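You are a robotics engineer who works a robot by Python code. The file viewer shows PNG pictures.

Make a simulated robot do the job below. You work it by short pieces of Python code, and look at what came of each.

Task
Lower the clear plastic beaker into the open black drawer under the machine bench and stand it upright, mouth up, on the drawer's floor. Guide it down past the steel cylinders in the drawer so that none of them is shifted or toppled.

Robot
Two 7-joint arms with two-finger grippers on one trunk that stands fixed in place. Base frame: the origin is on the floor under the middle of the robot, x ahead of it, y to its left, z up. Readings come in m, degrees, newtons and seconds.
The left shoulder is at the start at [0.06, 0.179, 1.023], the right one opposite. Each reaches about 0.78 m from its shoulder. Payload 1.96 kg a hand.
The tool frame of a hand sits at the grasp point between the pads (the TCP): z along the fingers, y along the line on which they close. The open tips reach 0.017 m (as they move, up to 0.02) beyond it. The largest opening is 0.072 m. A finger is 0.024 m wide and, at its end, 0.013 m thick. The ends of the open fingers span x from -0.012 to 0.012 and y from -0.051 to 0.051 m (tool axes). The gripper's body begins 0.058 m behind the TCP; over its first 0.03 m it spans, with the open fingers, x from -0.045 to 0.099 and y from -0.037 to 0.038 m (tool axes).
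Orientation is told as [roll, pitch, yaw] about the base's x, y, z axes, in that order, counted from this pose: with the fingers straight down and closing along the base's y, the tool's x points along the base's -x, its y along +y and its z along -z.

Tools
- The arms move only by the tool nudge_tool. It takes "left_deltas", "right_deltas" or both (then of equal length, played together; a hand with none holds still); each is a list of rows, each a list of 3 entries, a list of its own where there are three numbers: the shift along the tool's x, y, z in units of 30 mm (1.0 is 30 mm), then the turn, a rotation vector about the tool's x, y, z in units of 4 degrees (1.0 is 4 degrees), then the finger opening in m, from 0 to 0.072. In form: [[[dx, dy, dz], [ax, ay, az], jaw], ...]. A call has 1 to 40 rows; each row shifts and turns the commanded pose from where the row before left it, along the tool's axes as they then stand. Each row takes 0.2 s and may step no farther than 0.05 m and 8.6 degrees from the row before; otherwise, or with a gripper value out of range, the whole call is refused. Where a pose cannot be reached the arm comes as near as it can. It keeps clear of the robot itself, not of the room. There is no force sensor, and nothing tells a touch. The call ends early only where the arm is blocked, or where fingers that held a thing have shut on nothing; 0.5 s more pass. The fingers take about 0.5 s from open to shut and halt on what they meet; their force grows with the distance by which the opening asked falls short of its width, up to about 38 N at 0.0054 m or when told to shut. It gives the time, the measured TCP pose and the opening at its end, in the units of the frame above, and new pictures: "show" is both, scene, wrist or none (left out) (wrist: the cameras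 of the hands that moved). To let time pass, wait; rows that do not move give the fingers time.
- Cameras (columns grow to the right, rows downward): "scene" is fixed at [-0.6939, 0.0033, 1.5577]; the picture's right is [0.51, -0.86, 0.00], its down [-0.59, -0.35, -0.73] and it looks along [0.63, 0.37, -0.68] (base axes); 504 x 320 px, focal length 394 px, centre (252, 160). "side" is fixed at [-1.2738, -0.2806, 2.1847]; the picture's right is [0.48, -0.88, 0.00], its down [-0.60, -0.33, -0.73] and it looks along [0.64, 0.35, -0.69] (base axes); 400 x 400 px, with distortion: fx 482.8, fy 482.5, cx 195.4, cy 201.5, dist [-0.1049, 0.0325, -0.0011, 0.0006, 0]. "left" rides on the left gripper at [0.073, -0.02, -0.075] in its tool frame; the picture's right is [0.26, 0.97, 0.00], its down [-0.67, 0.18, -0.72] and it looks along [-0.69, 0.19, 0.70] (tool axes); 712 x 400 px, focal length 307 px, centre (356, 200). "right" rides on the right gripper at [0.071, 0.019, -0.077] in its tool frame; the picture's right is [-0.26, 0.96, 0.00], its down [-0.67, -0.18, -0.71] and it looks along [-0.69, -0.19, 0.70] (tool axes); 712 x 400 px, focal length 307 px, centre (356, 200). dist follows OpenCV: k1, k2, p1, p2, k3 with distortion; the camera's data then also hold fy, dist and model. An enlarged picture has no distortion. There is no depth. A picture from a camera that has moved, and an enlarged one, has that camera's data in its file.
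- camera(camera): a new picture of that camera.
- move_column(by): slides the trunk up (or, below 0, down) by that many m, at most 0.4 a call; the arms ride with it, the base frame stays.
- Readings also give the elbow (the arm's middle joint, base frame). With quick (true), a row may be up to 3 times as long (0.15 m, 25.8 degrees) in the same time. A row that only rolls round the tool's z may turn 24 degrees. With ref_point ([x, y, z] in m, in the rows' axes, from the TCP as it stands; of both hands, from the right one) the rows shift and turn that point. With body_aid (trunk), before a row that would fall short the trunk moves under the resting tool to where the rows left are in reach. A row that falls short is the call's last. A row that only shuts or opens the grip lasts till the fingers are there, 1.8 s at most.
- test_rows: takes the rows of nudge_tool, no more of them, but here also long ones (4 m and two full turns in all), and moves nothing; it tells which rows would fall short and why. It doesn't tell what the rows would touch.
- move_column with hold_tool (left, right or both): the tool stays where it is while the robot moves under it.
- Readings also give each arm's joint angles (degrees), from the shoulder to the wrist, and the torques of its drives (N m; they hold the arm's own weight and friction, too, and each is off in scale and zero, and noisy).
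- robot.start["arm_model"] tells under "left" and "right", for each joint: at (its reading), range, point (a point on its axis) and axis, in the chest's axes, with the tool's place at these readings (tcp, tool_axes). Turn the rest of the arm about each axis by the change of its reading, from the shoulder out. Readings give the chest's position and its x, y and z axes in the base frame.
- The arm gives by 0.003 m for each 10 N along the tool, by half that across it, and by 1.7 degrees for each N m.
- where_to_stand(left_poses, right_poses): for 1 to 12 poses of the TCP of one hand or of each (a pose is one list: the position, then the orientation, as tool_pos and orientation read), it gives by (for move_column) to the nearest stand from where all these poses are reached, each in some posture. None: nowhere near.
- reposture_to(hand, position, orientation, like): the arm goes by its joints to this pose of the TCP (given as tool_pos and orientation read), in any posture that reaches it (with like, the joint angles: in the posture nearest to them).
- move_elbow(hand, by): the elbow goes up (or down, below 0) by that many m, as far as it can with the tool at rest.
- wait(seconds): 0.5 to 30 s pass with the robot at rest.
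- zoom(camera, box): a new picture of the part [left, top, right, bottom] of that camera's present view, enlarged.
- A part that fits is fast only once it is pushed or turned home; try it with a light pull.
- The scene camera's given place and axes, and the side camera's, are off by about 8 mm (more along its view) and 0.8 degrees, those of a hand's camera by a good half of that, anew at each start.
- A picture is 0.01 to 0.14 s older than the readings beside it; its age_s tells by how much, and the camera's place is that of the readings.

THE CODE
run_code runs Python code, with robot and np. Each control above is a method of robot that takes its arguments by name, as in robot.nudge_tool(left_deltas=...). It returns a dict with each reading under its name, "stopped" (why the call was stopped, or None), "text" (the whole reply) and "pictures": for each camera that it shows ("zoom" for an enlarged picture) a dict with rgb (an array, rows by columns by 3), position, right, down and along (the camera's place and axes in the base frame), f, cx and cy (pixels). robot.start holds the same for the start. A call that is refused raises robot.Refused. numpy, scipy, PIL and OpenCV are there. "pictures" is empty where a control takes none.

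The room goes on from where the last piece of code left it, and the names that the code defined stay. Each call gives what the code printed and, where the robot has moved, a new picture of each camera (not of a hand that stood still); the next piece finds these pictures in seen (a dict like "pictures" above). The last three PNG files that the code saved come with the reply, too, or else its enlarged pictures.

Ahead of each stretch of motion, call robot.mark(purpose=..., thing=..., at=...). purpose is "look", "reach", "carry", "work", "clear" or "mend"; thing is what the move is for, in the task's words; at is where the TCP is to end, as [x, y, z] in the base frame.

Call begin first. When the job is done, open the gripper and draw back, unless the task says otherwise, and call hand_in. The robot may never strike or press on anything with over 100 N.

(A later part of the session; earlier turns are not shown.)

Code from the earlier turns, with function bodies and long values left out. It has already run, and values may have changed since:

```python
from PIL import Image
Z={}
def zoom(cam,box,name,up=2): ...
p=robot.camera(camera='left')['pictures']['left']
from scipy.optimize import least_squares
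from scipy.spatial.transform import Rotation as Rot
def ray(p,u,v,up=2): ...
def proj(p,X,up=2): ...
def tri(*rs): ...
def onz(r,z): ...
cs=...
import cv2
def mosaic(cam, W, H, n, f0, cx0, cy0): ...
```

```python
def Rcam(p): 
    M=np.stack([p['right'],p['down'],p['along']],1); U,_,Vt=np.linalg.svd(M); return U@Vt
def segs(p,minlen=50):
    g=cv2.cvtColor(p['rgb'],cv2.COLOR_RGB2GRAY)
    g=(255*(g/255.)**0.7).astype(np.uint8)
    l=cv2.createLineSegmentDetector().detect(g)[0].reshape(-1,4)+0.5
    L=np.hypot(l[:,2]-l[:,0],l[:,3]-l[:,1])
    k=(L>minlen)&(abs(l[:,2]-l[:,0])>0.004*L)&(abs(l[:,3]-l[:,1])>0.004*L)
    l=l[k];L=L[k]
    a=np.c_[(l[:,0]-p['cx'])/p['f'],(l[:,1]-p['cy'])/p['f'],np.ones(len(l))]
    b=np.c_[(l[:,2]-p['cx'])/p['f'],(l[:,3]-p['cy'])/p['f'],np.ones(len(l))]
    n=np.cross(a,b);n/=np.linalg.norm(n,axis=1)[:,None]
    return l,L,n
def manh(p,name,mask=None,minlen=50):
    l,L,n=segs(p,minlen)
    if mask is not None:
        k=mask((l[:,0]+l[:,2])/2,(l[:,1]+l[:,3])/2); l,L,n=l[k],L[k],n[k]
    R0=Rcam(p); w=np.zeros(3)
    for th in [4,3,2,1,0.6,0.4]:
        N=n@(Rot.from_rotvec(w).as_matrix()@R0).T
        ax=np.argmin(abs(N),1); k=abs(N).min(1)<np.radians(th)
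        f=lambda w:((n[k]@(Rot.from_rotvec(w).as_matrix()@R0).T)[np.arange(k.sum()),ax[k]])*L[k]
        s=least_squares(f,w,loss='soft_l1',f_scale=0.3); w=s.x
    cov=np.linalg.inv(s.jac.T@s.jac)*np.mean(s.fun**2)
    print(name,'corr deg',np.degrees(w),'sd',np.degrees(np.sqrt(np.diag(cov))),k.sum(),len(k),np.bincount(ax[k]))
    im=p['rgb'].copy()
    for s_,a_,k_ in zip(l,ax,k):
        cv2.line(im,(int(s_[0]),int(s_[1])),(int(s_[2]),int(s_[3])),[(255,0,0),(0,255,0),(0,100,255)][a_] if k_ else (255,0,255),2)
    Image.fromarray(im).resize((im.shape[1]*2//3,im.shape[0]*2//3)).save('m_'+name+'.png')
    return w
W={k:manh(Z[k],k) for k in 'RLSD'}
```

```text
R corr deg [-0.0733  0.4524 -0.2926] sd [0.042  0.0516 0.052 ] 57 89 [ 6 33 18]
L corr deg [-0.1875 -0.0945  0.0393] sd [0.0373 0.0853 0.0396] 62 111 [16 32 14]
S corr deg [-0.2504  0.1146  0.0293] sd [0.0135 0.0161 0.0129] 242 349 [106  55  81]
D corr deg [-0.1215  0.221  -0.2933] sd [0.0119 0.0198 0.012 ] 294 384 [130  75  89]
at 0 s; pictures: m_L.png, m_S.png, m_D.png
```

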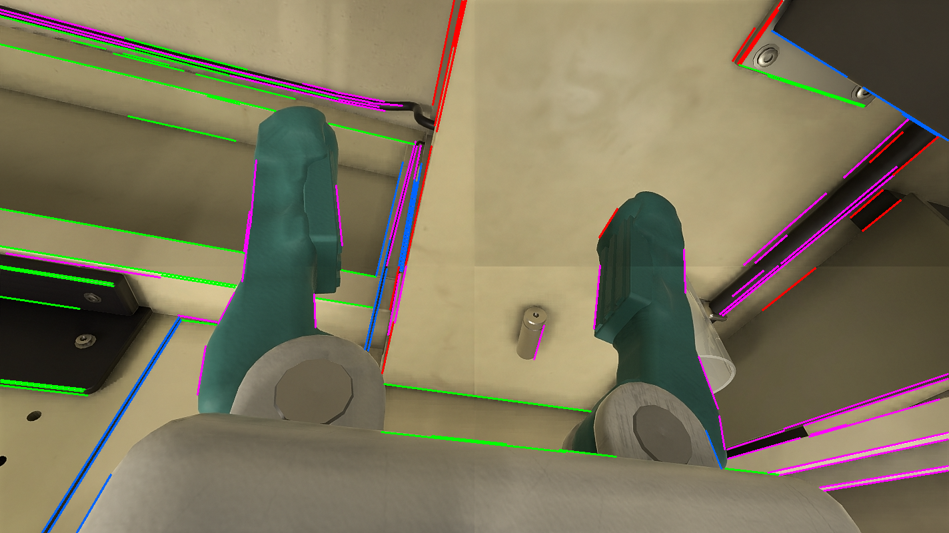

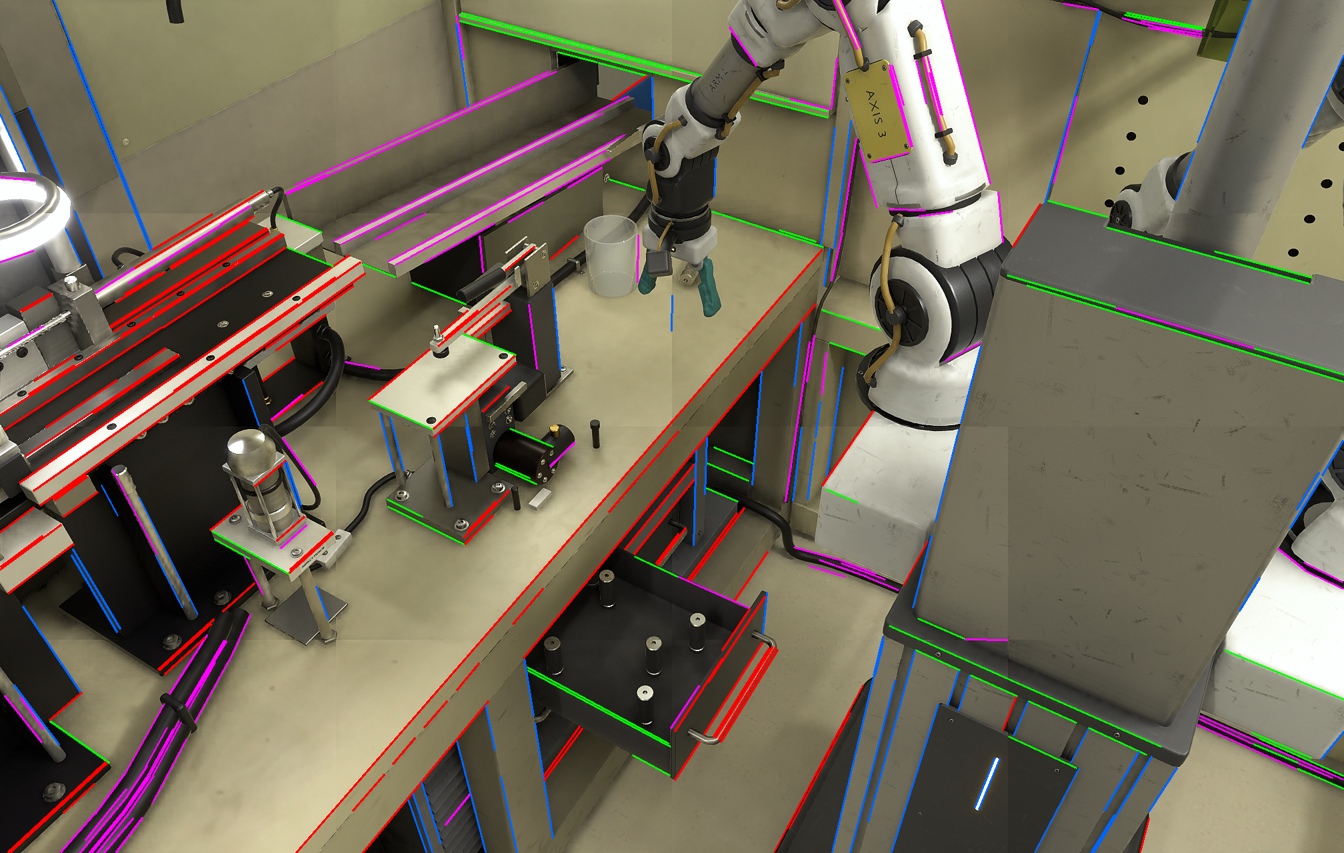

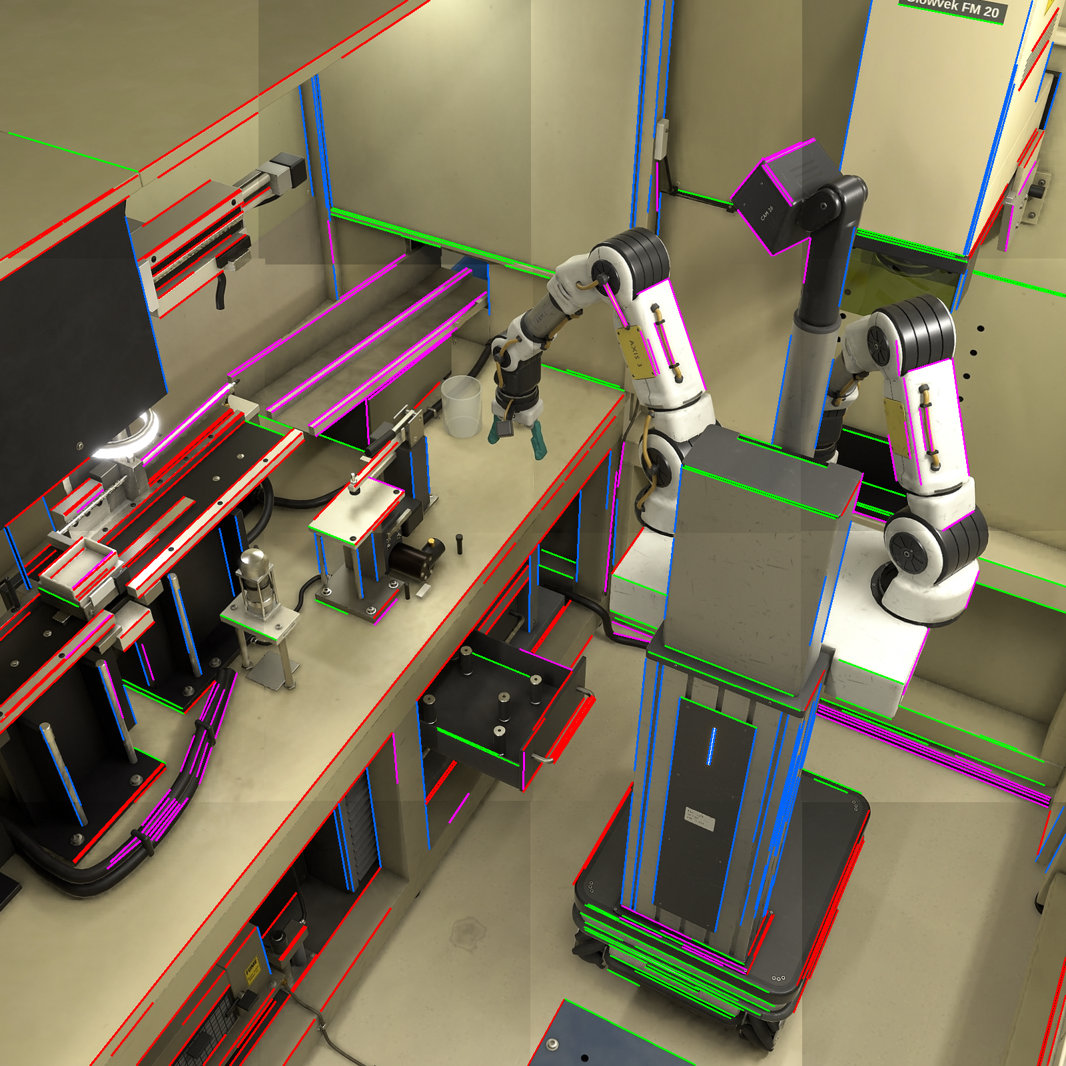

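```python
camof={'S':'S','a1':'S','b1':'S','D':'D','a2':'D','b2':'D','L':'L','a3':'L','L0':'L','R':'R'}
upof=lambda n:1 if n in 'SDLR' else 2
P={
'hole':{'a3':(364,406),'b1':(683,417),'b2':(511,441)},
'bolt':{'L':(1152,86),'b2':(120,766),'S':(846,554)},
'pc':{'L':(1108,96),'b2':(152,768),'S':(859,557)},
'bc':{'S':(1234,371),'D':(939,588),'L':(579,577)},
'seam':{'L':(270,478),'R':(1001,446)},
'f1':{'a1':(823,122),'a2':(739,164)},'f2':{'a1':(581,490),'a2':(471,566)},'f3':{'a1':(580,621),'a2':(471,738)},
'clampb1':{'b1':(53,300),'b2':(70,417)},'clampb2':{'b1':(18,437),'b2':(46,512)},
}
for k,(a,b) in cs.items(): P[k+'top']={'a1':a,'a2':b}
for i,(a,b) in enumerate([((646,631),(529,808)),((754,534),(595,738)),((691,787),(557,915)),((602,743),(490,887)),((444,447),(398,690)),((316,537),(329,756)),((167,640),(256,824)),((401,440),(361,684)),((334,486),(324,717)),((258,962),(282,1037)),((81,1187),(204,1170)),((1408,982),(1014,998)),((1675,1102),(1155,1054)),((1427,1081),(1030,1063)),((1585,1156),(1119,1096))]):
    P['p%d'%i]={'S':a,'D':b}
P['lsh']={'S':(1343,473),'D':(980,707)};P['lwr']={'S':(978,236),'b2':(421,151)};P['rsh']={'D':(1361,830)};P['lel']={'D':(904,420)};P['rel']={'D':(1316,520)};P['rwr']={'S':(1677,329)}
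am=robot.start['arm_model'];cp=np.array(robot.start['chest position']);CA=np.array(robot.start['chest axes']).T
axs={n:(cp+np.array(am[h]['point'][j]),np.array(am[h]['axis'][j])) for n,h,j in[('lsh','left',1),('lel','left',3),('lwr','left',5),('rsh','right',1),('rel','right',3),('rwr','right',5)]}
def corr(p,w,t):
    Rm=Rot.from_rotvec(w).as_matrix()@Rcam(p);q=dict(p);q.update(right=Rm[:,0],down=Rm[:,1],along=Rm[:,2],position=p['position']+t);return q
names=list(P);X0=[]
for n in names:
    rs=[ray(corr(Z[i],W[camof[i]],0),*uv,up=upof(i)) for i,uv in P[n].items()]
    if n in axs: rs.append(axs[n])
    X0.append(tri(*rs)[0])
cams='SDLR'
def unpack(x):
    return {c:(W[c]+x[6*i:6*i+3],x[6*i+3:6*i+6]) for i,c in enumerate(cams)},dict(zip(names,x[24:].reshape(-1,3)))
def res(x,v=False):
    C,X=unpack(x);r=[]
    Q={i:corr(Z[i],*C[camof[i]]) for i in camof}
    for n in names:
        for i,uv in P[n].items():
            e=(proj(Q[i],X[n],upof(i))-uv)/(1.0 if upof(i)==1 else 1.5); r+=list(e)
            if v and np.linalg.norm(e)>1.5: print(n,i,e)
        if n in axs:
            e=np.cross(X[n]-axs[n][0],axs[n][1])/0.002; r+=list(e)
            if v: print(n,e)
    for i,c in enumerate(cams):
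        r+=list(x[6*i:6*i+3]/np.radians(0.04 if c in'SD' else 0.12)); r+=list(x[6*i+3:6*i+6]/(0.01 if c in 'SD' else 0.003))
    zs=np.array([X[k+'top'][2] for k in cs]); r+=list((zs-zs.mean())/0.001)
    r+=[(X['f1'][2]-X['f2'][2])/.001,(X['f1'][1]-X['f2'][1])/.001,(X['f3'][0]-X['f2'][0])/.001,(X['f3'][1]-X['f2'][1])/.001]
    r+=[(X['p11'][1]+X['p12'][1])/.002,(X['p13'][1]+X['p14'][1])/.002]+list((X['p11']-X['p12'])[[0,2]]/.001)+list((X['p13']-X['p14'])[[0,2]]/.001)
    return np.array(r)
s=least_squares(res,np.r_[np.zeros(24),np.ravel(X0)],loss='soft_l1',x_scale=0.01)
C,X=unpack(s.x);res(s.x,True)
sd=np.sqrt(np.diag(np.linalg.inv(s.jac.T@s.jac)))
for c in cams: print(c,np.degrees(C[c][0]),C[c][1])
for i,n in enumerate(names): print(n,X[n],sd[24+3*i:27+3*i])
Q={i:corr(Z[i],*C[camof[i]]) for i in camof}
```

```text
pc S [ 1.4762 -0.6883]
p13 D [ 1.8806 -1.7362]
lsh D [ 0.317  -2.7957]
lsh [-0.0447 -0.1008 -0.2439]
lwr [ 0.1251  0.4597 -0.0987]
rsh [-0.1012 -0.2241  0.4798]
lel [ 0.0278  0.0945 -0.0871]
rel [ 0.0506  0.0444 -0.0608]
rwr [ 0.0443  0.0336 -0.0368]
S [-0.2527  0.113   0.0285] [-0.0135  0.0018  0.0019]
D [-0.1186  0.2237 -0.288 ] [-0.0065 -0.0027  0.0038]
L [-0.1904 -0.1231  0.0187] [ 0.0046 -0.0012  0.0042]
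R [-0.0818  0.4847 -0.2918] [-0.0012 -0.0003 -0.0018]
hole [0.3795 0.6225 0.6799] [0.0106 0.0054 0.0085]
bolt [0.1392 0.669  0.6667] [0.005  0.0032 0.0045]
pc [0.1474 0.6593 0.662 ] [0.005  0.0032 0.0046]
bc [0.599  0.5044 0.6524] [0.0071 0.0026 0.0048]
seam [0.6682 0.2045 0.5579] [0.007  0.0027 0.0052]
f1 [0.0949 0.3329 0.4625] [0.0079 0.0027 0.0088]
f2 [-0.1399  0.3326  0.4624] [0.0067 0.0027 0.0088]
f3 [-0.1398  0.3325  0.3482] [0.0067 0.0027 0.0095]
clampb1 [0.1112 0.6619 0.8651] [0.008  0.0052 0.0062]
clampb2 [0.0942 0.6643 0.8308] [0.0076 0.0049 0.0062]
Atop [0.0402 0.5482 0.4188] [0.0078 0.0043 0.0095]
Btop [0.0399 0.4039 0.4188] [0.0078 0.0033 0.0095]
Ctop [-0.0218  0.4345  0.4188] [0.0075 0.0035 0.0095]
Dtop [-0.0912  0.4051  0.4188] [0.0071 0.0033 0.0095]
Etop [-0.0897  0.5485  0.4188] [0.0071 0.0043 0.0094]
p0 [-0.1327  0.6393  0.8041] [0.0078 0.0064 0.0084]
p1 [-0.0155  0.6323  0.8128] [0.0099 0.0075 0.0098]
p2 [-0.1556  0.601   0.6832] [0.0081 0.0065 0.0103]
p3 [-0.1538  0.689   0.6811] [0.0074 0.0065 0.0091]
p4 [-0.1588  0.7659  0.9324] [0.0064 0.0056 0.0056]
p5 [-0.2669  0.7685  0.9292] [0.0057 0.0053 0.0053]
p6 [-0.3784  0.7659  0.932 ] [0.0052 0.0049 0.0049]
p7 [-0.1501  0.8227  0.9116] [0.0063 0.0058 0.0056]
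p8 [-0.2087  0.8248  0.9096] [0.006  0.0057 0.0054]
p9 [-0.4223  0.7579  0.6739] [0.0052 0.0051 0.0067]
p10 [-0.5872  0.7167  0.676 ] [0.0048 0.0044 0.0061]
p11 [-0.2178  0.0645  0.9088] [0.0062 0.0009 0.0058]
p12 [-0.2177 -0.0645  0.9087] [0.0062 0.0009 0.0058]
p13 [-0.2155  0.0415  0.8341] [0.0063 0.0009 0.0064]
p14 [-0.2154 -0.0411  0.8342] [0.0062 0.0008 0.0064]
lsh [0.0002 0.2039 1.0243] [0.0032 0.0012 0.0016]
lwr [0.1248 0.5191 1.0251] [0.0036 0.0016 0.0017]
rsh [ 0.005  -0.1533  1.024 ] [0.0035 0.0016 0.0019]
lel [0.0577 0.3218 1.2618] [0.0036 0.0016 0.0017]
rel [ 0.0815 -0.0428  1.2633] [0.0026 0.0015 0.0016]
rwr [0.2494 0.0792 1.0247] [0.0023 0.001  0.0015]
at 0 s; pictures: none, as the robot has not moved
```

```python
def crop(name,box,s,out,gam=1.0):
    p=Z[name];u=upof(name) if name in camof else 2
    a=(255*(p['rgb']/255.)**gam).astype(np.uint8)
    im=Image.fromarray(a).resize((int((box[2]-box[0])*s),int((box[3]-box[1])*s)),Image.LANCZOS,box=[b/u for b in box]);im.save(out);return im
th=np.linspace(0,2*np.pi,1441)
def circ(c,r): return np.c_[c[0]+r*np.cos(th),c[1]+r*np.sin(th),np.full_like(th,c[2])]
def dcirc(p,c,r,pts,up=2):
    return [ (np.linalg.norm(onz(ray(p,u,v,up),c[2])[:2]-c[:2])-r)*1000 for u,v in pts]
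rim={'b1':[(230,192),(470,191),(350,125),(350,259)],'b2':[(162,284),(344,283),(253,227),(253,340)],'a3':[(1071,607),(945,547),(1020,557),(1055,575),(1040,655),(990,685)]}
bot={'b1':[(360,497),(252,440),(470,440)],'b2':[(262,510),(178,462),(345,460)]}
def f(x):
    r=[]
    for k,v in rim.items(): r+=dcirc(Q[k],x[:3],x[3],v)
    for k,v in bot.items(): r+=dcirc(Q[k],np.r_[x[:2],x[4]],x[5],v)
    return r
s2=least_squares(f,[.35,.72,.77,.038,.66,.036]);print(s2.x,np.round(s2.fun,1))
# cylinder radius & bottoms
for k,(l,r,b) in {'C':((500,258),(546,258),(525,346)),'B':((618,195),(662,195),(636,283)),'D':((477,390),(524,390),(501,477)),'A':((376,78),(419,78),(402,165))}.items():
    c=X[k+'top'];rr=np.linalg.norm(onz(ray(Q['a1'],*l),c[2])-onz(ray(Q['a1'],*r),c[2]))/2
    s3=least_squares(lambda z:dcirc(Q['a1'],np.r_[c[:2],z],rr,[b]),[.38]);print(k,rr,s3.x)
def ony(r,y):
    o,d=r;return o+d*(y-o[1])/d[1]
def onx(r,x):
    o,d=r;return o+d*(x-o[0])/d[0]
print('edge L',onz(ray(Q['L'],698,0,1),.66),onz(ray(Q['L'],579,577,1),.66))
print('edge S',onz(ray(Q['S'],445,1278,1),.66),onz(ray(Q['S'],1234,371,1),.66))
print('apron',ony(ray(Q['a1'],180,297),.504),ony(ray(Q['a1'],420,0),.504),ony(ray(Q['a2'],20,355),.504))
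print('floor/side far',onz(ray(Q['a1'],735,228),.36),onz(ray(Q['a1'],440,85),.36))
print('near wall top',onx(ray(Q['a1'],565,527),-.133),onx(ray(Q['a1'],185,322),-.133))
print('clamp top',ony(ray(Q['b1'],62,251),.662), tri(ray(Q['S'],788,356,1),ray(Q['D'],612,609,1)))
print('chute',tri(ray(Q['S'],592,400,1),ray(Q['D'],470,640,1)))
```

```text
[0.3428 0.7236 0.7517 0.0382 0.6594 0.0358] [ 0.1 -0.5  1.8 -0.4 -0.2 -0.9 -0.6  1.4 -0.2  0.3 -0.1 -0.2 -0.2 -0.2
 -0.2  0.2  0.3  0.2 -0.6  0.1]
C 0.011224221376094577 [0.3591]
B 0.010955402134403045 [0.3587]
D 0.011013903548971943 [0.3605]
A 0.011114445751377173 [0.3595]
edge L [0.1586 0.4985 0.66  ] [0.586  0.5044 0.66  ]
edge S [-0.5134  0.4979  0.66  ] [0.5877 0.4999 0.66  ]
apron [-0.1891  0.504   0.5423] [0.001  0.504  0.5461] [-0.188   0.504   0.5429]
floor/side far [0.0849 0.3715 0.36  ] [0.086  0.5536 0.36  ]
near wall top [-0.133   0.3447  0.4108] [-0.133   0.5573  0.4119]
clamp top [0.1174 0.662  0.877 ] (array([0.1091, 0.6845, 0.8825]), [0.0004, 0.0004])
chute (array([0.0313, 0.8253, 0.8388]), [0.0013, 0.0013])
at 0 s; pictures: none, as the robot has not moved
```

```python
T0=np.array(robot.start['left_tool_pos'])
for uv in [(700,55),(697,340),(590,180),(572,480)]:
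    print('pad+',ony(ray(Z['a3'],*uv),T0[1]+.036)-T0, ony(ray(Q['a3'],*uv),T0[1]+.036)-T0)
for uv in [(492,232),(505,355),(510,432)]:
    print('pad-',ony(ray(Z['L'],*uv,1),T0[1]-.036)-T0, ony(ray(Q['L'],*uv,1),T0[1]-.036)-T0)
R0=np.diag([-1.,1,-1])
def R_of(o): return Rot.from_euler('xyz',o,degrees=True).as_matrix()@R0
def o_of(R): return Rot.from_matrix(R@R0.T).as_euler('xyz',degrees=True)
def Rg(psi,t,roll=0): # yaw, lean toward the camera side, roll to match wall taper
    return (Rot.from_euler('z',psi,degrees=True)*Rot.from_euler('x',roll,degrees=True)*Rot.from_euler('y',-t,degrees=True)).as_matrix()@R0
print(Rg(35,25,1.5),o_of(Rg(35,25,1.5)))
bk=np.array([.3428,.7236,.7517])
Rgr=Rg(35,25,1.5);pg=bk-0.037*Rgr[:,1]+[0,0,-.006]
Rpl=Rg(80,25,1.5);pp=np.array([-.074,.479,.452])-0.037*Rpl[:,1]+[0,0,-.006]
print(pg,pp)
print(robot.where_to_stand(left_poses=[list(pg)+list(o_of(Rgr)),list(pg+[0,0,.06])+list(o_of(Rgr)),list(pp)+list(o_of(Rpl)),list(pp+[0,-.04,.09])+list(o_of(Rpl)),list(pp+[0.05,-.04,.2])+list(o_of(Rpl))])['text'])
def rows_from(p,R,poses,jaws):
    rows=[]
    for (p2,R2),j in zip(poses,jaws):
        rows.append([list(map(float,R.T@(p2-p)/.03)),list(map(float,np.degrees(Rot.from_matrix(R.T@R2).as_rotvec())/4)),float(j)]);p,R=p2,R2
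    return rows
way=[(pg+[0,0,.06],Rgr),(pg,Rgr),(pg+[0,0,.06],Rgr),(np.array([.27,.42,.80]),Rg(50,25,1.5)),(np.array([.12,.42,.66]),Rg(70,25,1.5)),(pp+[0,-.05,.14],Rpl),(pp+[0,-.04,.08],Rpl),(pp+[0,0,.07],Rpl),(pp,Rpl)]
print(robot.test_rows(left_deltas=rows_from(T0,R_of([0,0,0]),way,[.04]*len(way)))['text'])
```

```text
pad+ [-0.0196  0.036  -0.0085] [-0.0135  0.036  -0.0065]
pad+ [-0.0098  0.036   0.0099] [-0.0036  0.036   0.0124]
pad+ [-0.0043  0.036  -0.0112] [ 0.0022  0.036  -0.0093]
pad+ [0.0078 0.036  0.0092] [0.0145 0.036  0.0118]
pad- [-0.0212 -0.036  -0.0027] [-0.0205 -0.036   0.0076]
pad- [ 0.0125 -0.036  -0.0144] [ 0.0104 -0.036  -0.0029]
pad- [ 0.0457 -0.036  -0.0234] [ 0.0408 -0.036  -0.0111]
[[-0.7487 -0.5734  0.3326]
 [-0.5108  0.8189  0.2618]
 [-0.4225  0.0262 -0.906 ]] [  1.655  -24.9908  34.3007]
[0.364  0.6933 0.7447] [-0.0376  0.4726  0.445 ]
by: 0.0
left hand would fall short: row 5 (row 5: joint 4 at its end (1 is at the shoulder); short by 0.155 m and 15.0 degrees; another posture of the arm reaches the last pose; with body_aid the robot looks for a place from which the rows are in reach)
at 0 s; pictures: scene, side
```

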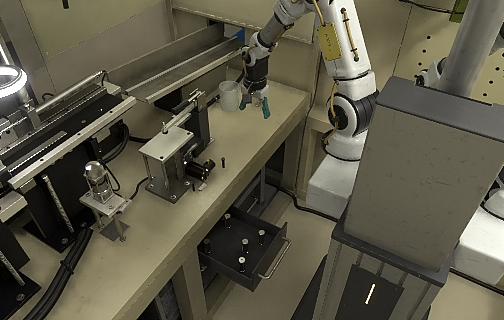

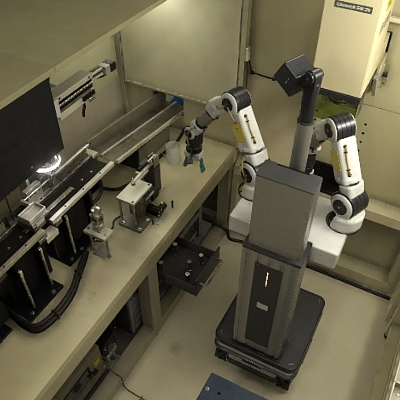

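```python
pg=bk-0.037*Rgr[:,1]+[0,0,-.008]
pp=np.array([-.074,.479,.452])-0.037*Rpl[:,1]+[0,0,-.008]
pre=pg-0.06*Rgr[:,2]
way=[(pre,Rgr),(pg,Rgr),(pg+[0,0,.055],Rgr),(np.array([.33,.42,.79]),Rg(45,25,1.5)),(np.array([.27,.39,.70]),Rg(55,25,1.5)),(np.array([.15,.40,.60]),Rg(70,25,1.5)),(pp+[0,-.045,.11],Rpl),(pp+[0,-.04,.08],Rpl),(pp+[0,0,.07],Rpl),(pp,Rpl)]
sh=np.array([.06,.179,1.023])
for p,R in way: 
    w=p-.188*R[:,2];print(p,w,np.linalg.norm(w-sh))
print(robot.test_rows(left_deltas=rows_from(T0,R_of([0,0,0]),way,[.04]*len(way)))['text'])
```

```text
[0.3441 0.6776 0.7971] [0.2815 0.6284 0.9674] 0.5040801837353378
[0.364  0.6933 0.7427] [0.3015 0.6441 0.9131] 0.5354440392293792
[0.364  0.6933 0.7977] [0.3015 0.6441 0.9681] 0.5269077731774007
[0.33 0.42 0.79] [0.277  0.3607 0.9603] 0.28983981439034884
[0.27 0.39 0.7 ] [0.2281 0.3224 0.8703] 0.2685366538478531
[0.15 0.4  0.6 ] [0.127  0.3238 0.7703] 0.2988406346719823
[-0.0376  0.4276  0.553 ] [-0.047   0.3486  0.7234] 0.3605260304188575
[-0.0376  0.4326  0.523 ] [-0.047   0.3536  0.6934] 0.38804388698919073
[-0.0376  0.4726  0.513 ] [-0.047   0.3936  0.6834] 0.41573487097231887
[-0.0376  0.4726  0.443 ] [-0.047   0.3936  0.6134] 0.4746422155234557
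every row is in reach
at 0 s; pictures: scene, side
```

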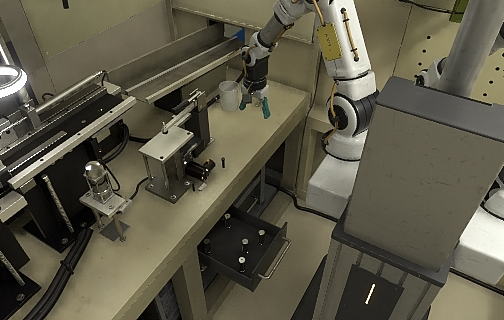

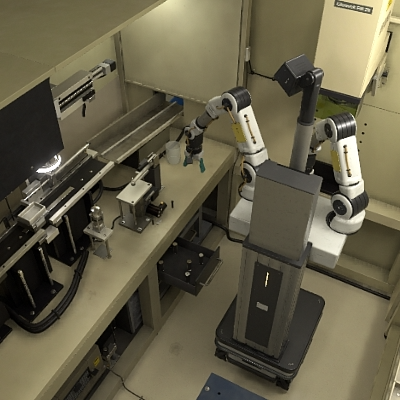

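```python
from scipy.interpolate import PchipInterpolator
from scipy.spatial.transform import Slerp
cur=[T0.copy(),R_of([0,0,0]),0.072]
def plan(way,n,jaw=None,start=None,ease=(.25,.3)):
    p0,Ra,j0=start or cur
    ps=np.array([p0]+[w[0] for w in way]);Rs=Rot.from_matrix([Ra]+[w[1] for w in way])
    d=np.r_[0,np.cumsum(np.linalg.norm(np.diff(ps,axis=0),axis=1)+1e-5)];d/=d[-1]
    t=(np.arange(n)+.5)/n;v=np.minimum(1,np.minimum(t/ease[0],(1-t)/ease[1]));s=np.clip(np.cumsum(v)/v.sum(),0,1)
    pos=PchipInterpolator(d,ps)(s);RR=Slerp(d,Rs)(s).as_matrix()
    jaws=[j0]*n if jaw is None else (j0+(jaw-j0)*s if np.isscalar(jaw) else jaw)
    return list(zip(pos,RR)),np.clip(jaws,0,.072)
log=[]
def go(poses,jaws):
    r=robot.nudge_tool(left_deltas=rows_from(cur[0],cur[1],poses,jaws))
    cur[:]=[poses[-1][0],poses[-1][1],jaws[-1]];log.append(r)
    print({k:v for k,v in r.items() if k.startswith('left') or k in('stopped','time','chest position')});print('cmd',cur[0],o_of(cur[1]));return r
robot.mark(purpose='reach',thing='clear plastic beaker',at=[float(v) for v in pre])
r=go(*plan([(np.array([.26,.595,.826]),Rg(18,13,.8)),(pre,Rgr)],11,jaw=.034))
def snap(name,cam='left'):
    if cam=='left': p=mosaic('left',712,400,2,306.9,356,200)
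    Z[name]=p;p['tcp']=np.array(log[-1]['left_tool_pos']);p['R']=R_of(log[-1]['left_orientation']);Image.fromarray(p['rgb']).save(name+'.png');return p
snap('L1');zoom('scene',[205,62,275,122],'c1');zoom('side',[145,112,212,179],'c2');
```

```text
{'stopped': None, 'time': 3.4, 'left_tool_pos': [0.3453, 0.6769, 0.7989], 'left_orientation': [1.9, -24.8, 34.1], 'left_opening': 0.034, 'left_joint angles': [62.2, 54.7, -2.0, 76.7, 25.4, 27.9, -48.8], 'left_joint torques': [-0.94, -15.21, 0.61, -6.26, 0.18, -0.3, -0.08], 'left_elbow': [0.1717, 0.3895, 1.1496], "left joints allow a turn about the tool's z of": [170.0, -240.0], 'chest position': [-0.0, 0.0018, 1.0234]}
cmd [0.3441 0.6776 0.7971] [  1.655  -24.9908  34.3007]
c1 (320, 504, 3) 2104.1 316.0 522.7
c2 (400, 400, 3) 2865.7 301.0 533.8
at 3 s; pictures: scene, left, side, L1.png, c1.png, c2.png
```

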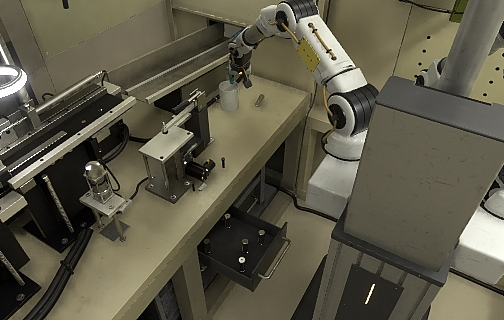

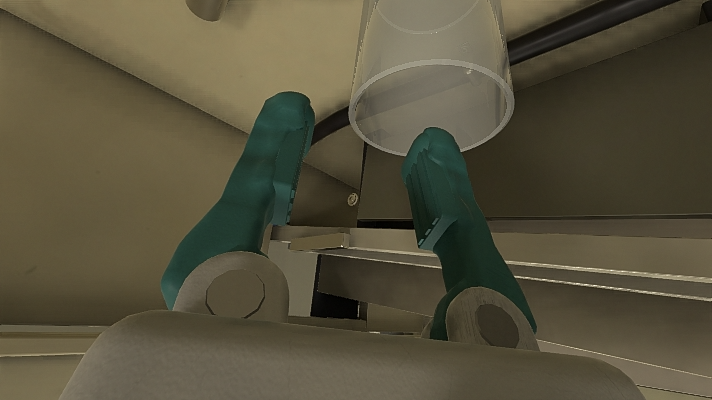

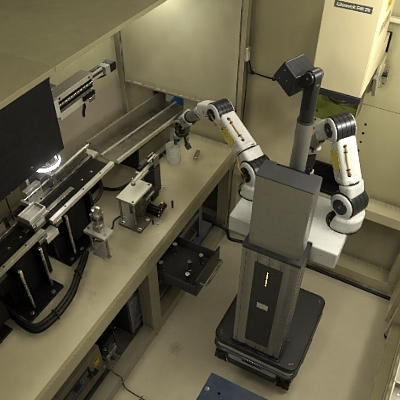

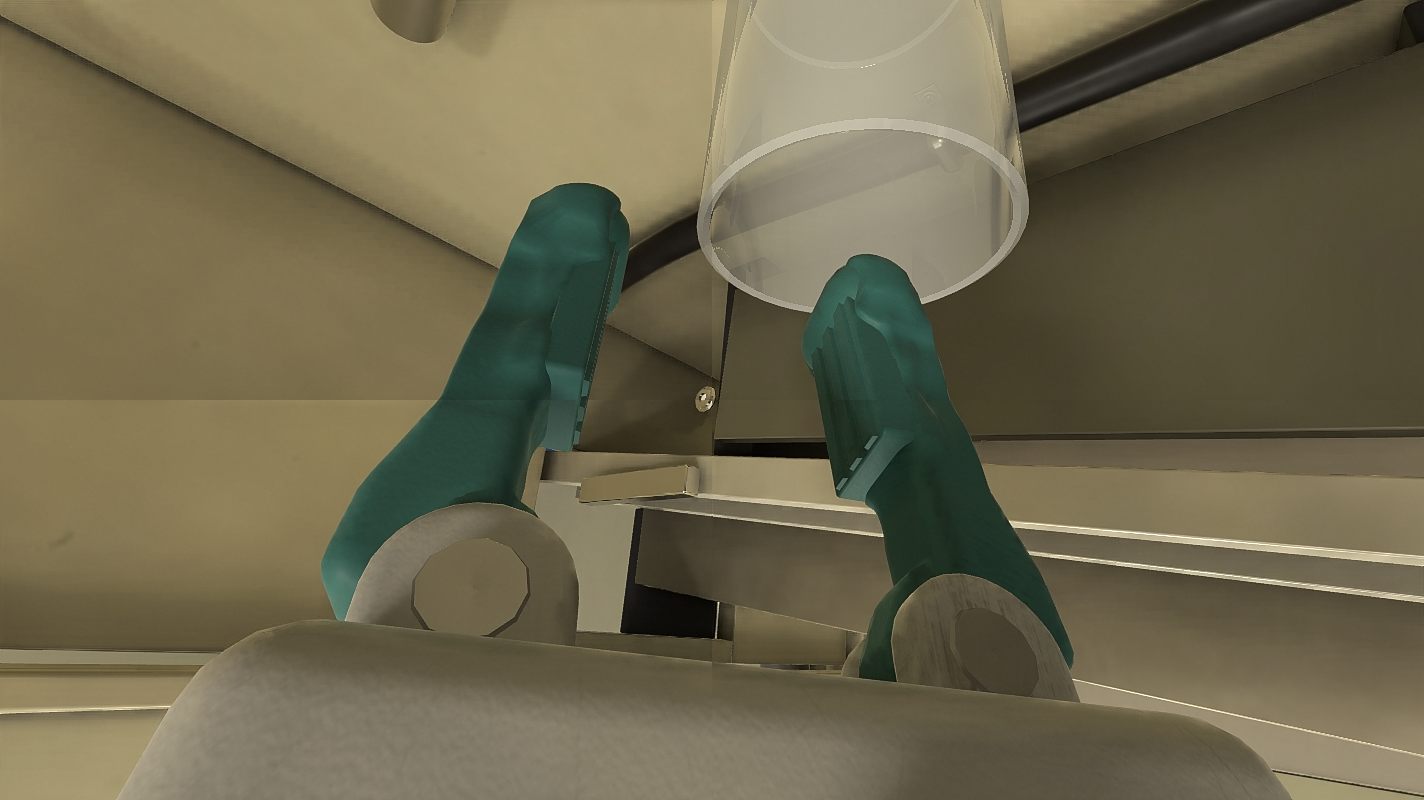

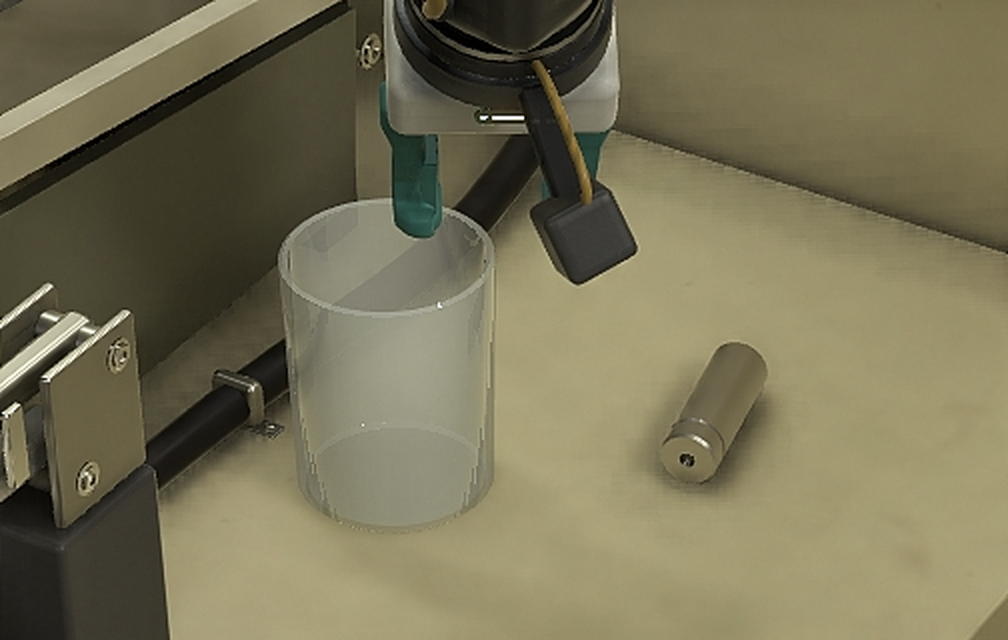

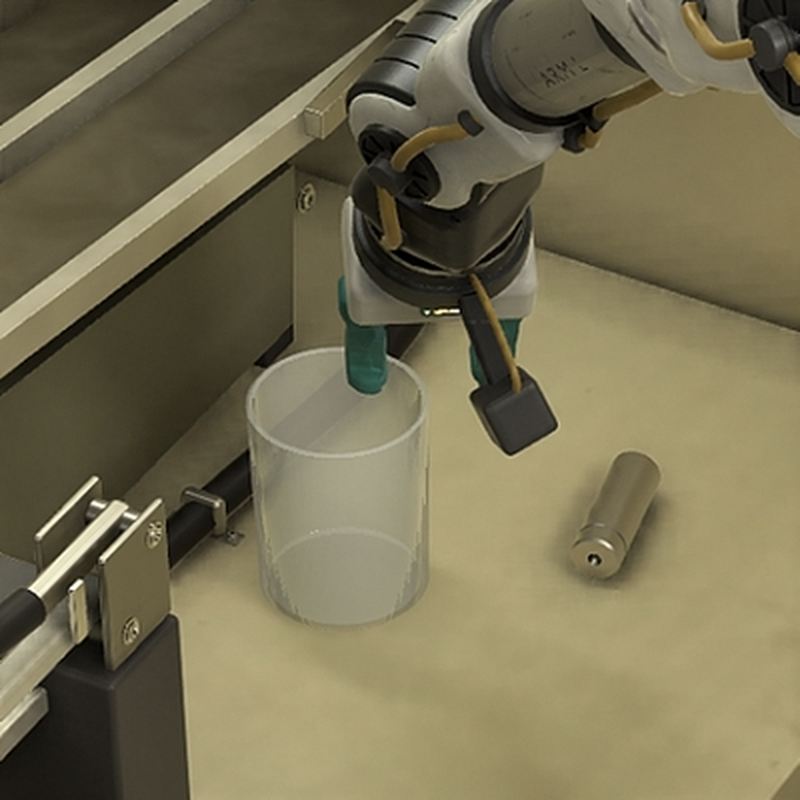

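```python
p=Z['L1']
print('cam in tool',p['R'].T@(p['position']-p['tcp']), R0.T@(Z['L']['position']-T0))
print('cam in cmd tool',cur[1].T@(p['position']-cur[0]))
outer=[(697,224),(1029,205),(870,118),(760,146),(980,141),(730,284),(800,311),(980,278),(930,302)]
inner=[(711,224),(1015,206),(870,129)]
for nm,q in[('raw',p),('corr',corr(p,p['R']@R0.T@C['L'][0],p['R']@R0.T@C['L'][1]))]:
    s3=least_squares(lambda x:dcirc(q,x,.0382,outer,1),bk);print(nm,s3.x,np.round(s3.fun,1),dcirc(q,s3.x,.0382,inner,1))
    def f(x):
        r=dcirc(q,x[:3],x[3],outer,1)
        for k,v in rim.items(): r+=dcirc(Q[k],x[:3],x[3],v)
        return r
    s3=least_squares(f,np.r_[bk,.038]);print(s3.x,np.round(s3.fun,1))
    print('wall bolt',tri(ray(q,704,398,1),ray(corr(Z['c1'],*C['S']),369,51),ray(corr(Z['c2'],*C['D']),306,198)))
# symmetric finger points -> tool frame
def tocam(p): 
    q=dict(p);R=p['R'];q.update(position=R.T@(p['position']-p['tcp']),right=R.T@p['right'],down=R.T@p['down'],along=R.T@p['along']);return q
qt=tocam(p)
def sym(q,a,b):
    o,d=ray(q,*b,1);m=np.array([1,-1,1]);return tri(ray(q,*a,1),(o*m,d*m))
print('hub',sym(qt,(470,587),(996,651)));print('pad rear near',sym(qt,(586,368),(882,432)));print('pad rear far',sym(qt,(574,450),(838,497)));print('pad front near',sym(qt,(616,249),(853,300)));print('tip',sym(qt,(585,184),(865,255)))
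```

```text
cam in tool [ 0.0759 -0.0193 -0.0734] [ 0.0712 -0.0185 -0.0721]
cam in cmd tool [ 0.0743 -0.0205 -0.075 ]
raw [0.3383 0.7169 0.7433] [-0.2  0.   0.2  0.  -0.1  0.  -0.  -0.2  0.2] [np.float64(-3.5200527325699102), np.float64(-2.6638325960611913), np.float64(-2.535830308136068)]
[0.338  0.7165 0.7525 0.0378] [  1.8   1.6   9.4   8.3   7.1  -7.2 -14.6  -8.4 -13.1   4.6  -3.    8.9
  -6.5   4.2  -4.    6.6  -4.7   2.9  -4.4  -2.    0.1   5.7   6.8]
wall bolt (array([0.5   , 0.8361, 0.7191]), [0.0041, 0.0038, 0.002])
corr [0.3415 0.7168 0.749 ] [-0.2  0.1  0.2 -0.  -0.   0.1  0.1 -0.2  0.1] [np.float64(-3.601416167714512), np.float64(-2.612881622118986), np.float64(-2.514067552617523)]
[0.3426 0.7209 0.7506 0.0386] [ 1.7  0.1  5.3  5.   3.5 -2.5 -6.2 -5.1 -6.7  2.2 -3.   4.9 -4.1  1.7
 -3.7  2.  -1.9  2.1 -2.7 -1.1  0.3  3.8  4.3]
wall bolt (array([0.4942, 0.8306, 0.7259]), [0.0006, 0.002, 0.0015])
hub (array([ 0.0218, -0.0265, -0.0474]), [0.0, 0.0])
pad rear near (array([ 0.0208, -0.0205, -0.0168]), [0.0005, 0.0005])
pad rear far (array([ 0.006 , -0.0202, -0.018 ]), [0.0002, 0.0002])
pad front near (array([ 0.0227, -0.0198,  0.0096]), [0.0003, 0.0003])
tip (array([ 0.0202, -0.0273,  0.0308]), [0.0001, 0.0001])
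at 3 s; pictures: none, as the robot has not moved
```

```python
NOM={'L':np.array([.073,-.02,-.075]),'R':np.array([.071,.019,-.077])}
RCT={'L':Rot.from_matrix([R0.T@Rcam(Z['L']),cur[1].T@Rcam(Z['L1'])]).mean().as_matrix(),'R':R0.T@Rcam(Z['R'])}
def toolpose(p,cmd=None):
    cmd=cmd or cur
    R=Rot.from_matrix([p['R'],cmd[1],Rcam(p)@RCT['L'].T]).mean().as_matrix()
    return (p['tcp']+cmd[0]+p['position']-R@NOM['L'])/3,R
TP={'l0':((T0+Z['L']['position']-R0@NOM['L'])/2,R0),'r0':((np.array(robot.start['right_tool_pos'])+Z['R']['position']-R0@NOM['R'])/2,R0),'l1':toolpose(Z['L1'])}
camof.update(L1='L',c1='S',c2='D')
poseof={k:'l0' for k in camof};poseof.update(R='r0',L1='l1',c1='l1',c2='l1')
upof=lambda n:1 if (n in('S','D','L','R') or (n[0]=='L' and n!='L0')) else 2
P['wb']={'L1':(704,398),'c1':(369,51),'c2':(306,198)}
P['hole'].update(c1=(687,460),c2=(594,560));P['hole'].pop('b2',None)
P['bc'].pop('L',None)
TPts={'hub':[('L',-1,(470,587)),('L',1,(996,651)),('R',-1,(482,635)),('R',1,(882,582)),('b1',-1,(732,349))],
 'prn':[('L1',-1,(586,368)),('L1',1,(882,432))],'prf':[('L1',-1,(574,450)),('L1',1,(838,497))],'pfn':[('L1',-1,(616,249)),('L1',1,(853,300))],
 'led':[('R',1,(668,786)),('c1',1,(482,118)),('c2',1,(425,312))]}
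TP0={'hub':[.012,.022,-.045],'prn':[.007,.017,-.02],'prf':[-.007,.017,-.02],'pfn':[.007,.017,.005],'led':[.022,.008,-.07]}
circles={'rim':([.35,.73,.746,.038],dict(rim,L1=outer))}
extra=[]
WM={'L':W['L'],'R':W['R']}
def bundle(verbose=True):
    global Q,X,V
    v={}
    for c in 'SDLR': v['w'+c]=W[c].copy() if c in'SD' else np.zeros(3); v['t'+c]=np.zeros(3)
    for k in TP: v['pw'+k]=np.zeros(3);v['pt'+k]=np.zeros(3)
    for n in P: v[n]=X[n] if n in X else tri(*[ray(Z[i],*uv,up=upof(i)) for i,uv in P[n].items()])[0]
    for n in TPts: v[n]=np.array(TP0[n],float)
    for n in circles: v[n]=np.array(circles[n][0],float)
    for k in v:
        if 'V' in globals() and k in V: v[k]=V[k]
    keys=list(v);ix=np.cumsum([0]+[len(v[k]) for k in keys])
    un=lambda x:{k:x[ix[i]:ix[i+1]] for i,k in enumerate(keys)}
    def build(v):
        T={k:(TP[k][0]+v['pt'+k],Rot.from_rotvec(v['pw'+k]).as_matrix()@TP[k][1]) for k in TP};Q={}
        Rw={c:Rot.from_rotvec(v['w'+c]).as_matrix() for c in 'SDLR'}
        for i,c in camof.items():
            if c in'SD': Rm=Rw[c]@RFIX[c];pos=Z[c]['position']+v['t'+c]
            else: t,R=T[poseof[i]];Rm=R@Rw[c]@RCT[c];pos=t+R@(NOM[c]+v['t'+c])
            Q[i]=dict(Z[i],right=Rm[:,0],down=Rm[:,1],along=Rm[:,2],position=pos)
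        return T,Q
    def res(x,vb=False):
        v=un(x);T,Q=build(v);r=[]
        for n in P:
            for i,uv in P[n].items():
                e=(proj(Q[i],v[n],upof(i))-uv)/(1.0 if upof(i)==1 else 1.5);r+=list(e)
                if vb and np.linalg.norm(e)>1.8:print(n,i,e)
            if n in axs: r+=list(np.cross(v[n]-axs[n][0],axs[n][1])/0.002)
        for n in TPts:
            for i,sg,uv in TPts[n]:
                t,R=T[poseof[i]];e=(proj(Q[i],t+R@(v[n]*[1,sg,1]),upof(i))-uv)/3;r+=list(e)
                if vb and np.linalg.norm(e)>1.5:print(n,i,e)
        for n in circles:
            for i,pts in circles[n][1].items():
                e=np.array(dcirc(Q[i],v[n][:3],v[n][3],pts,upof(i)));r+=list(e/.7)
                if vb: print(n,i,e.round(1))
        for c in 'SD': r+=list((v['w'+c]-W[c])/np.radians(.04))+list(RFIX[c].T@v['t'+c]/[.01,.01,.03])
        for c in 'LR': r+=list(v['w'+c]/np.radians(.5))+list(RCT[c].T@v['t'+c]/[.005,.005,.015])
        for i,w in WM.items(): r+=list((Rot.from_matrix(Rcam(Q[i])@Rcam(Z[i]).T).as_rotvec()-w)/np.radians(.12))
        for k in TP: r+=list(v['pw'+k]/np.radians(.15))+list(v['pt'+k]/.001)
        zs=np.array([v[k+'top'][2] for k in cs]); r+=list((zs-zs.mean())/0.001)
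        r+=[(v['f1'][2]-v['f2'][2])/.001,(v['f1'][1]-v['f2'][1])/.001,(v['f3'][0]-v['f2'][0])/.001,(v['f3'][1]-v['f2'][1])/.001]
        r+=[(v['p11'][1]+v['p12'][1])/.002,(v['p13'][1]+v['p14'][1])/.002]+list((v['p11']-v['p12'])[[0,2]]/.001)+list((v['p13']-v['p14'])[[0,2]]/.001)
        r+=[(v['prn'][0]+v['prf'][0])/.003,(v['pfn'][1]-.0175)/.002]
        for f in extra: r+=list(f(v,T,Q))
        return np.array(r)
    s=least_squares(res,np.concatenate([v[k] for k in keys]),loss='soft_l1',x_scale=.01,max_nfev=25)
    V=un(s.x);res(s.x,verbose);sd=un(np.sqrt(np.diag(np.linalg.pinv(s.jac.T@s.jac))));T,Q=build(V);X={n:V[n] for n in P}
    return sd,T
RFIX={c:Rcam(Z[c]) for c in 'SD'}
sd,TT=bundle()
for k in ['tS','tD','tL','tR','wL','ptl0','ptl1','hub','prn','prf','pfn','led','rim','hole','pc','bc','f1','f2','Atop','Btop','Ctop','Dtop','Etop']:print(k,V[k],sd[k])
```

```text
hole c2 [0.4878 1.9195]
pc S [ 2.3297 -1.5207]
seam L [0.0465 2.1542]
p13 D [ 1.7793 -2.0486]
lsh D [ 0.1619 -2.5953]
wb L1 [ -9.6118 -13.5987]
wb c2 [-5.3124 -8.2806]
hub R [-1.5409 -0.233 ]
led R [ 4.9258 -0.0908]
rim b1 [ 0.  -0.5  1.8 -0.5]
rim b2 [-0.8 -0.5 -0.5  1.1]
rim a3 [ 0.2  0.3 -0.  -0.   0.2  0.3]
rim L1 [ 0.1 -0.   0.3  0.2 -0.1  0.2 -0.  -0.5 -0.2]
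tS [-0.0105  0.0022  0.0008] [0.0033 0.0011 0.0023]
tD [-0.0038 -0.0024  0.0017] [0.005  0.0023 0.0041]
tL [-0.0108  0.0018  0.0019] [0.0025 0.0007 0.0032]
tR [ 0.0042  0.0045 -0.0039] [0.0033 0.0011 0.0035]
wL [ 0.004  -0.0012  0.0006] [0.0033 0.0031 0.0032]
ptl0 [-0.0017 -0.0007  0.0016] [0.0016 0.0012 0.0018]
ptl1 [0.     0.0019 0.0004] [0.0009 0.0021 0.001 ]
hub [ 0.0099  0.0253 -0.0478] [0.0022 0.0009 0.003 ]
prn [ 0.0088  0.0198 -0.0181] [0.0021 0.0008 0.003 ]
prf [-0.0059  0.0196 -0.019 ] [0.0024 0.0008 0.003 ]
pfn [0.0107 0.0191 0.0073] [0.0023 0.0008 0.0035]
led [ 0.0248  0.0073 -0.0693] [0.0028 0.0013 0.0034]
rim [0.3479 0.727  0.747  0.0383] [0.0028 0.0023 0.0026 0.0004]
hole [0.3793 0.6226 0.6796] [0.0098 0.0051 0.0078]
pc [0.1502 0.66   0.6605] [0.0027 0.0021 0.0031]
bc [0.5983 0.5044 0.6514] [0.019  0.0076 0.0142]
f1 [0.0952 0.3331 0.4631] [0.0072 0.0029 0.0092]
f2 [-0.139   0.3328  0.4629] [0.0056 0.0029 0.0092]
Atop [0.0406 0.5482 0.4193] [0.0071 0.0047 0.01  ]
Btop [0.0404 0.404  0.4193] [0.0071 0.0036 0.01  ]
Ctop [-0.0212  0.4346  0.4194] [0.0067 0.0038 0.01  ]
Dtop [-0.0904  0.4052  0.4193] [0.0062 0.0036 0.01  ]
Etop [-0.0891  0.5484  0.4194] [0.0062 0.0046 0.01  ]
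at 3 s; pictures: none, as the robot has not moved
```

```python
circles['bot']=([.35,.73,.655,.036],bot)
def ex1(v,T,Q):
    zb=v['bot'][2]
    r=list((v['bot'][:2]-v['rim'][:2])/.0005)+[(v['bc'][2]-zb)/.002,(v['pc'][2]-zb-.005)/.003,(v['hole'][2]-zb-.010)/.002]
    # wall/bench junction and bench edge seen by several cameras
    xs=[onz(ray(Q[i],*uv,upof(i)),zb)[0] for i,uv in[('L',(580,578)),('L',(885,616)),('L1',(0,16)),('L1',(498,268)),('c1',(615,130)),('c1',(1007,254)),('c2',(535,249)),('c2',(799,331))]]
    ex1.xs=np.array(xs)
    return r+list((np.array(xs)-np.mean(xs))/.002)
extra=[ex1]
V['wb']=onz(ray(Q['c1'],369,51),.658)
for _ in range(3): sd,TT=bundle(_==2)
print(ex1.xs)
for k in ['tS','tD','tL','tR','wL','ptl0','ptl1','hub','prn','prf','pfn','led','rim','bot','wb','hole','pc','bc','f1','f2','Atop','Btop','Ctop','Dtop','Etop']:print(k,V[k],sd[k])
```

```text
p13 D [ 1.883  -1.7818]
lsh D [-0.3655 -2.2554]
lwr S [ 0.4059 -2.5239]
rim b1 [-0.3 -0.3  1.   0.2]
rim b2 [-0.2 -0.9  0.   0.7]
rim a3 [-0.1  0.2 -0.1 -0.2  0.1  0.2]
rim L1 [-0.4  0.1  0.3 -0.1  0.   0.   0.1 -0.3  0. ]
bot b1 [0.2 0.2 0.5]
bot b2 [-0.5 -0.3 -0.1]
[0.5974 0.5933 0.5973 0.597  0.5977 0.5969 0.5963 0.598 ]
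tS [-0.009   0.0019 -0.0001] [0.0021 0.0009 0.0018]
tD [-0.0064 -0.0048  0.006 ] [0.0035 0.0019 0.0034]
tL [-0.0116  0.0013  0.002 ] [0.0016 0.0005 0.0022]
tR [ 0.0055  0.0057 -0.0056] [0.002  0.0006 0.0023]
wL [ 0.0037 -0.0055 -0.0016] [0.0028 0.0029 0.0027]
ptl0 [ 0.0003 -0.0004  0.0004] [0.0009 0.0009 0.0009]
ptl1 [0.0001 0.0004 0.0004] [0.0008 0.001  0.0009]
hub [ 0.0078  0.0261 -0.0474] [0.0014 0.0006 0.0021]
prn [ 0.0068  0.0203 -0.0172] [0.0015 0.0006 0.0023]
prf [-0.0078  0.0199 -0.0184] [0.0016 0.0006 0.0022]
pfn [0.0084 0.0195 0.009 ] [0.0017 0.0006 0.0028]
led [ 0.0242  0.0066 -0.0703] [0.0019 0.0006 0.0022]
rim [0.3489 0.725  0.7483 0.0383] [0.0019 0.0016 0.002  0.0003]
bot [0.3491 0.7249 0.6555 0.0358] [0.002  0.0016 0.0023 0.0004]
wb [0.4876 0.8236 0.7326] [0.0031 0.0024 0.0026]
hole [0.3988 0.6308 0.6656] [0.0031 0.0019 0.0029]
pc [0.1542 0.6612 0.6575] [0.0017 0.0016 0.0025]
bc [0.5956 0.5008 0.6554] [0.0039 0.0019 0.003 ]
f1 [0.1046 0.3349 0.4529] [0.0063 0.0026 0.0084]
f2 [-0.1318  0.3347  0.4528] [0.0048 0.0026 0.0083]
Atop [0.0492 0.5515 0.4093] [0.0062 0.0042 0.009 ]
Btop [0.0489 0.4062 0.4093] [0.0062 0.0032 0.009 ]
Ctop [-0.0132  0.437   0.4094] [0.0058 0.0034 0.009 ]
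Dtop [-0.083   0.4075  0.4093] [0.0054 0.0032 0.009 ]
Etop [-0.0815  0.5518  0.4094] [0.0054 0.0041 0.009 ]
at 3 s; pictures: none, as the robot has not moved
```

```python
bk=V['rim'][:3].copy()
pg=bk-0.037*Rgr[:,1]+[0,0,-.009]
pg-=0.003*np.array([np.cos(np.radians(35)),np.sin(np.radians(35)),0])  # contact lies a little beyond the TCP
robot.mark(purpose='reach',thing='clear plastic beaker',at=[float(v) for v in pg])
poses,jaws=plan([(pg,Rgr)],6)
r=go(poses+[poses[-1]]*2,list(jaws)+[.016,0.0])
snap('L2');zoom('scene',[205,62,275,122],'d1');zoom('side',[145,112,212,179],'d2');
```

```text
{'stopped': None, 'time': 6.1, 'left_tool_pos': [0.3684, 0.6916, 0.7389], 'left_orientation': [1.7, -24.8, 34.3], 'left_opening': 0.0037, 'left_joint angles': [60.7, 68.5, -2.3, 62.5, 25.1, 28.0, -46.6], 'left_joint torques': [-0.3, -15.96, 0.32, -6.83, 0.11, -0.22, -0.07], 'left_elbow': [0.1901, 0.4089, 1.09], "left joints allow a turn about the tool's z of": [170.0, -240.0], 'chest position': [0.0015, 0.002, 1.0225]}
cmd [0.3677 0.693  0.7383] [  1.655  -24.9908  34.3007]
d1 (320, 504, 3) 2104.1 316.0 522.7
d2 (400, 400, 3) 2865.7 301.0 533.8
at 6 s; pictures: scene, left, side, L2.png, d1.png, d2.png
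```

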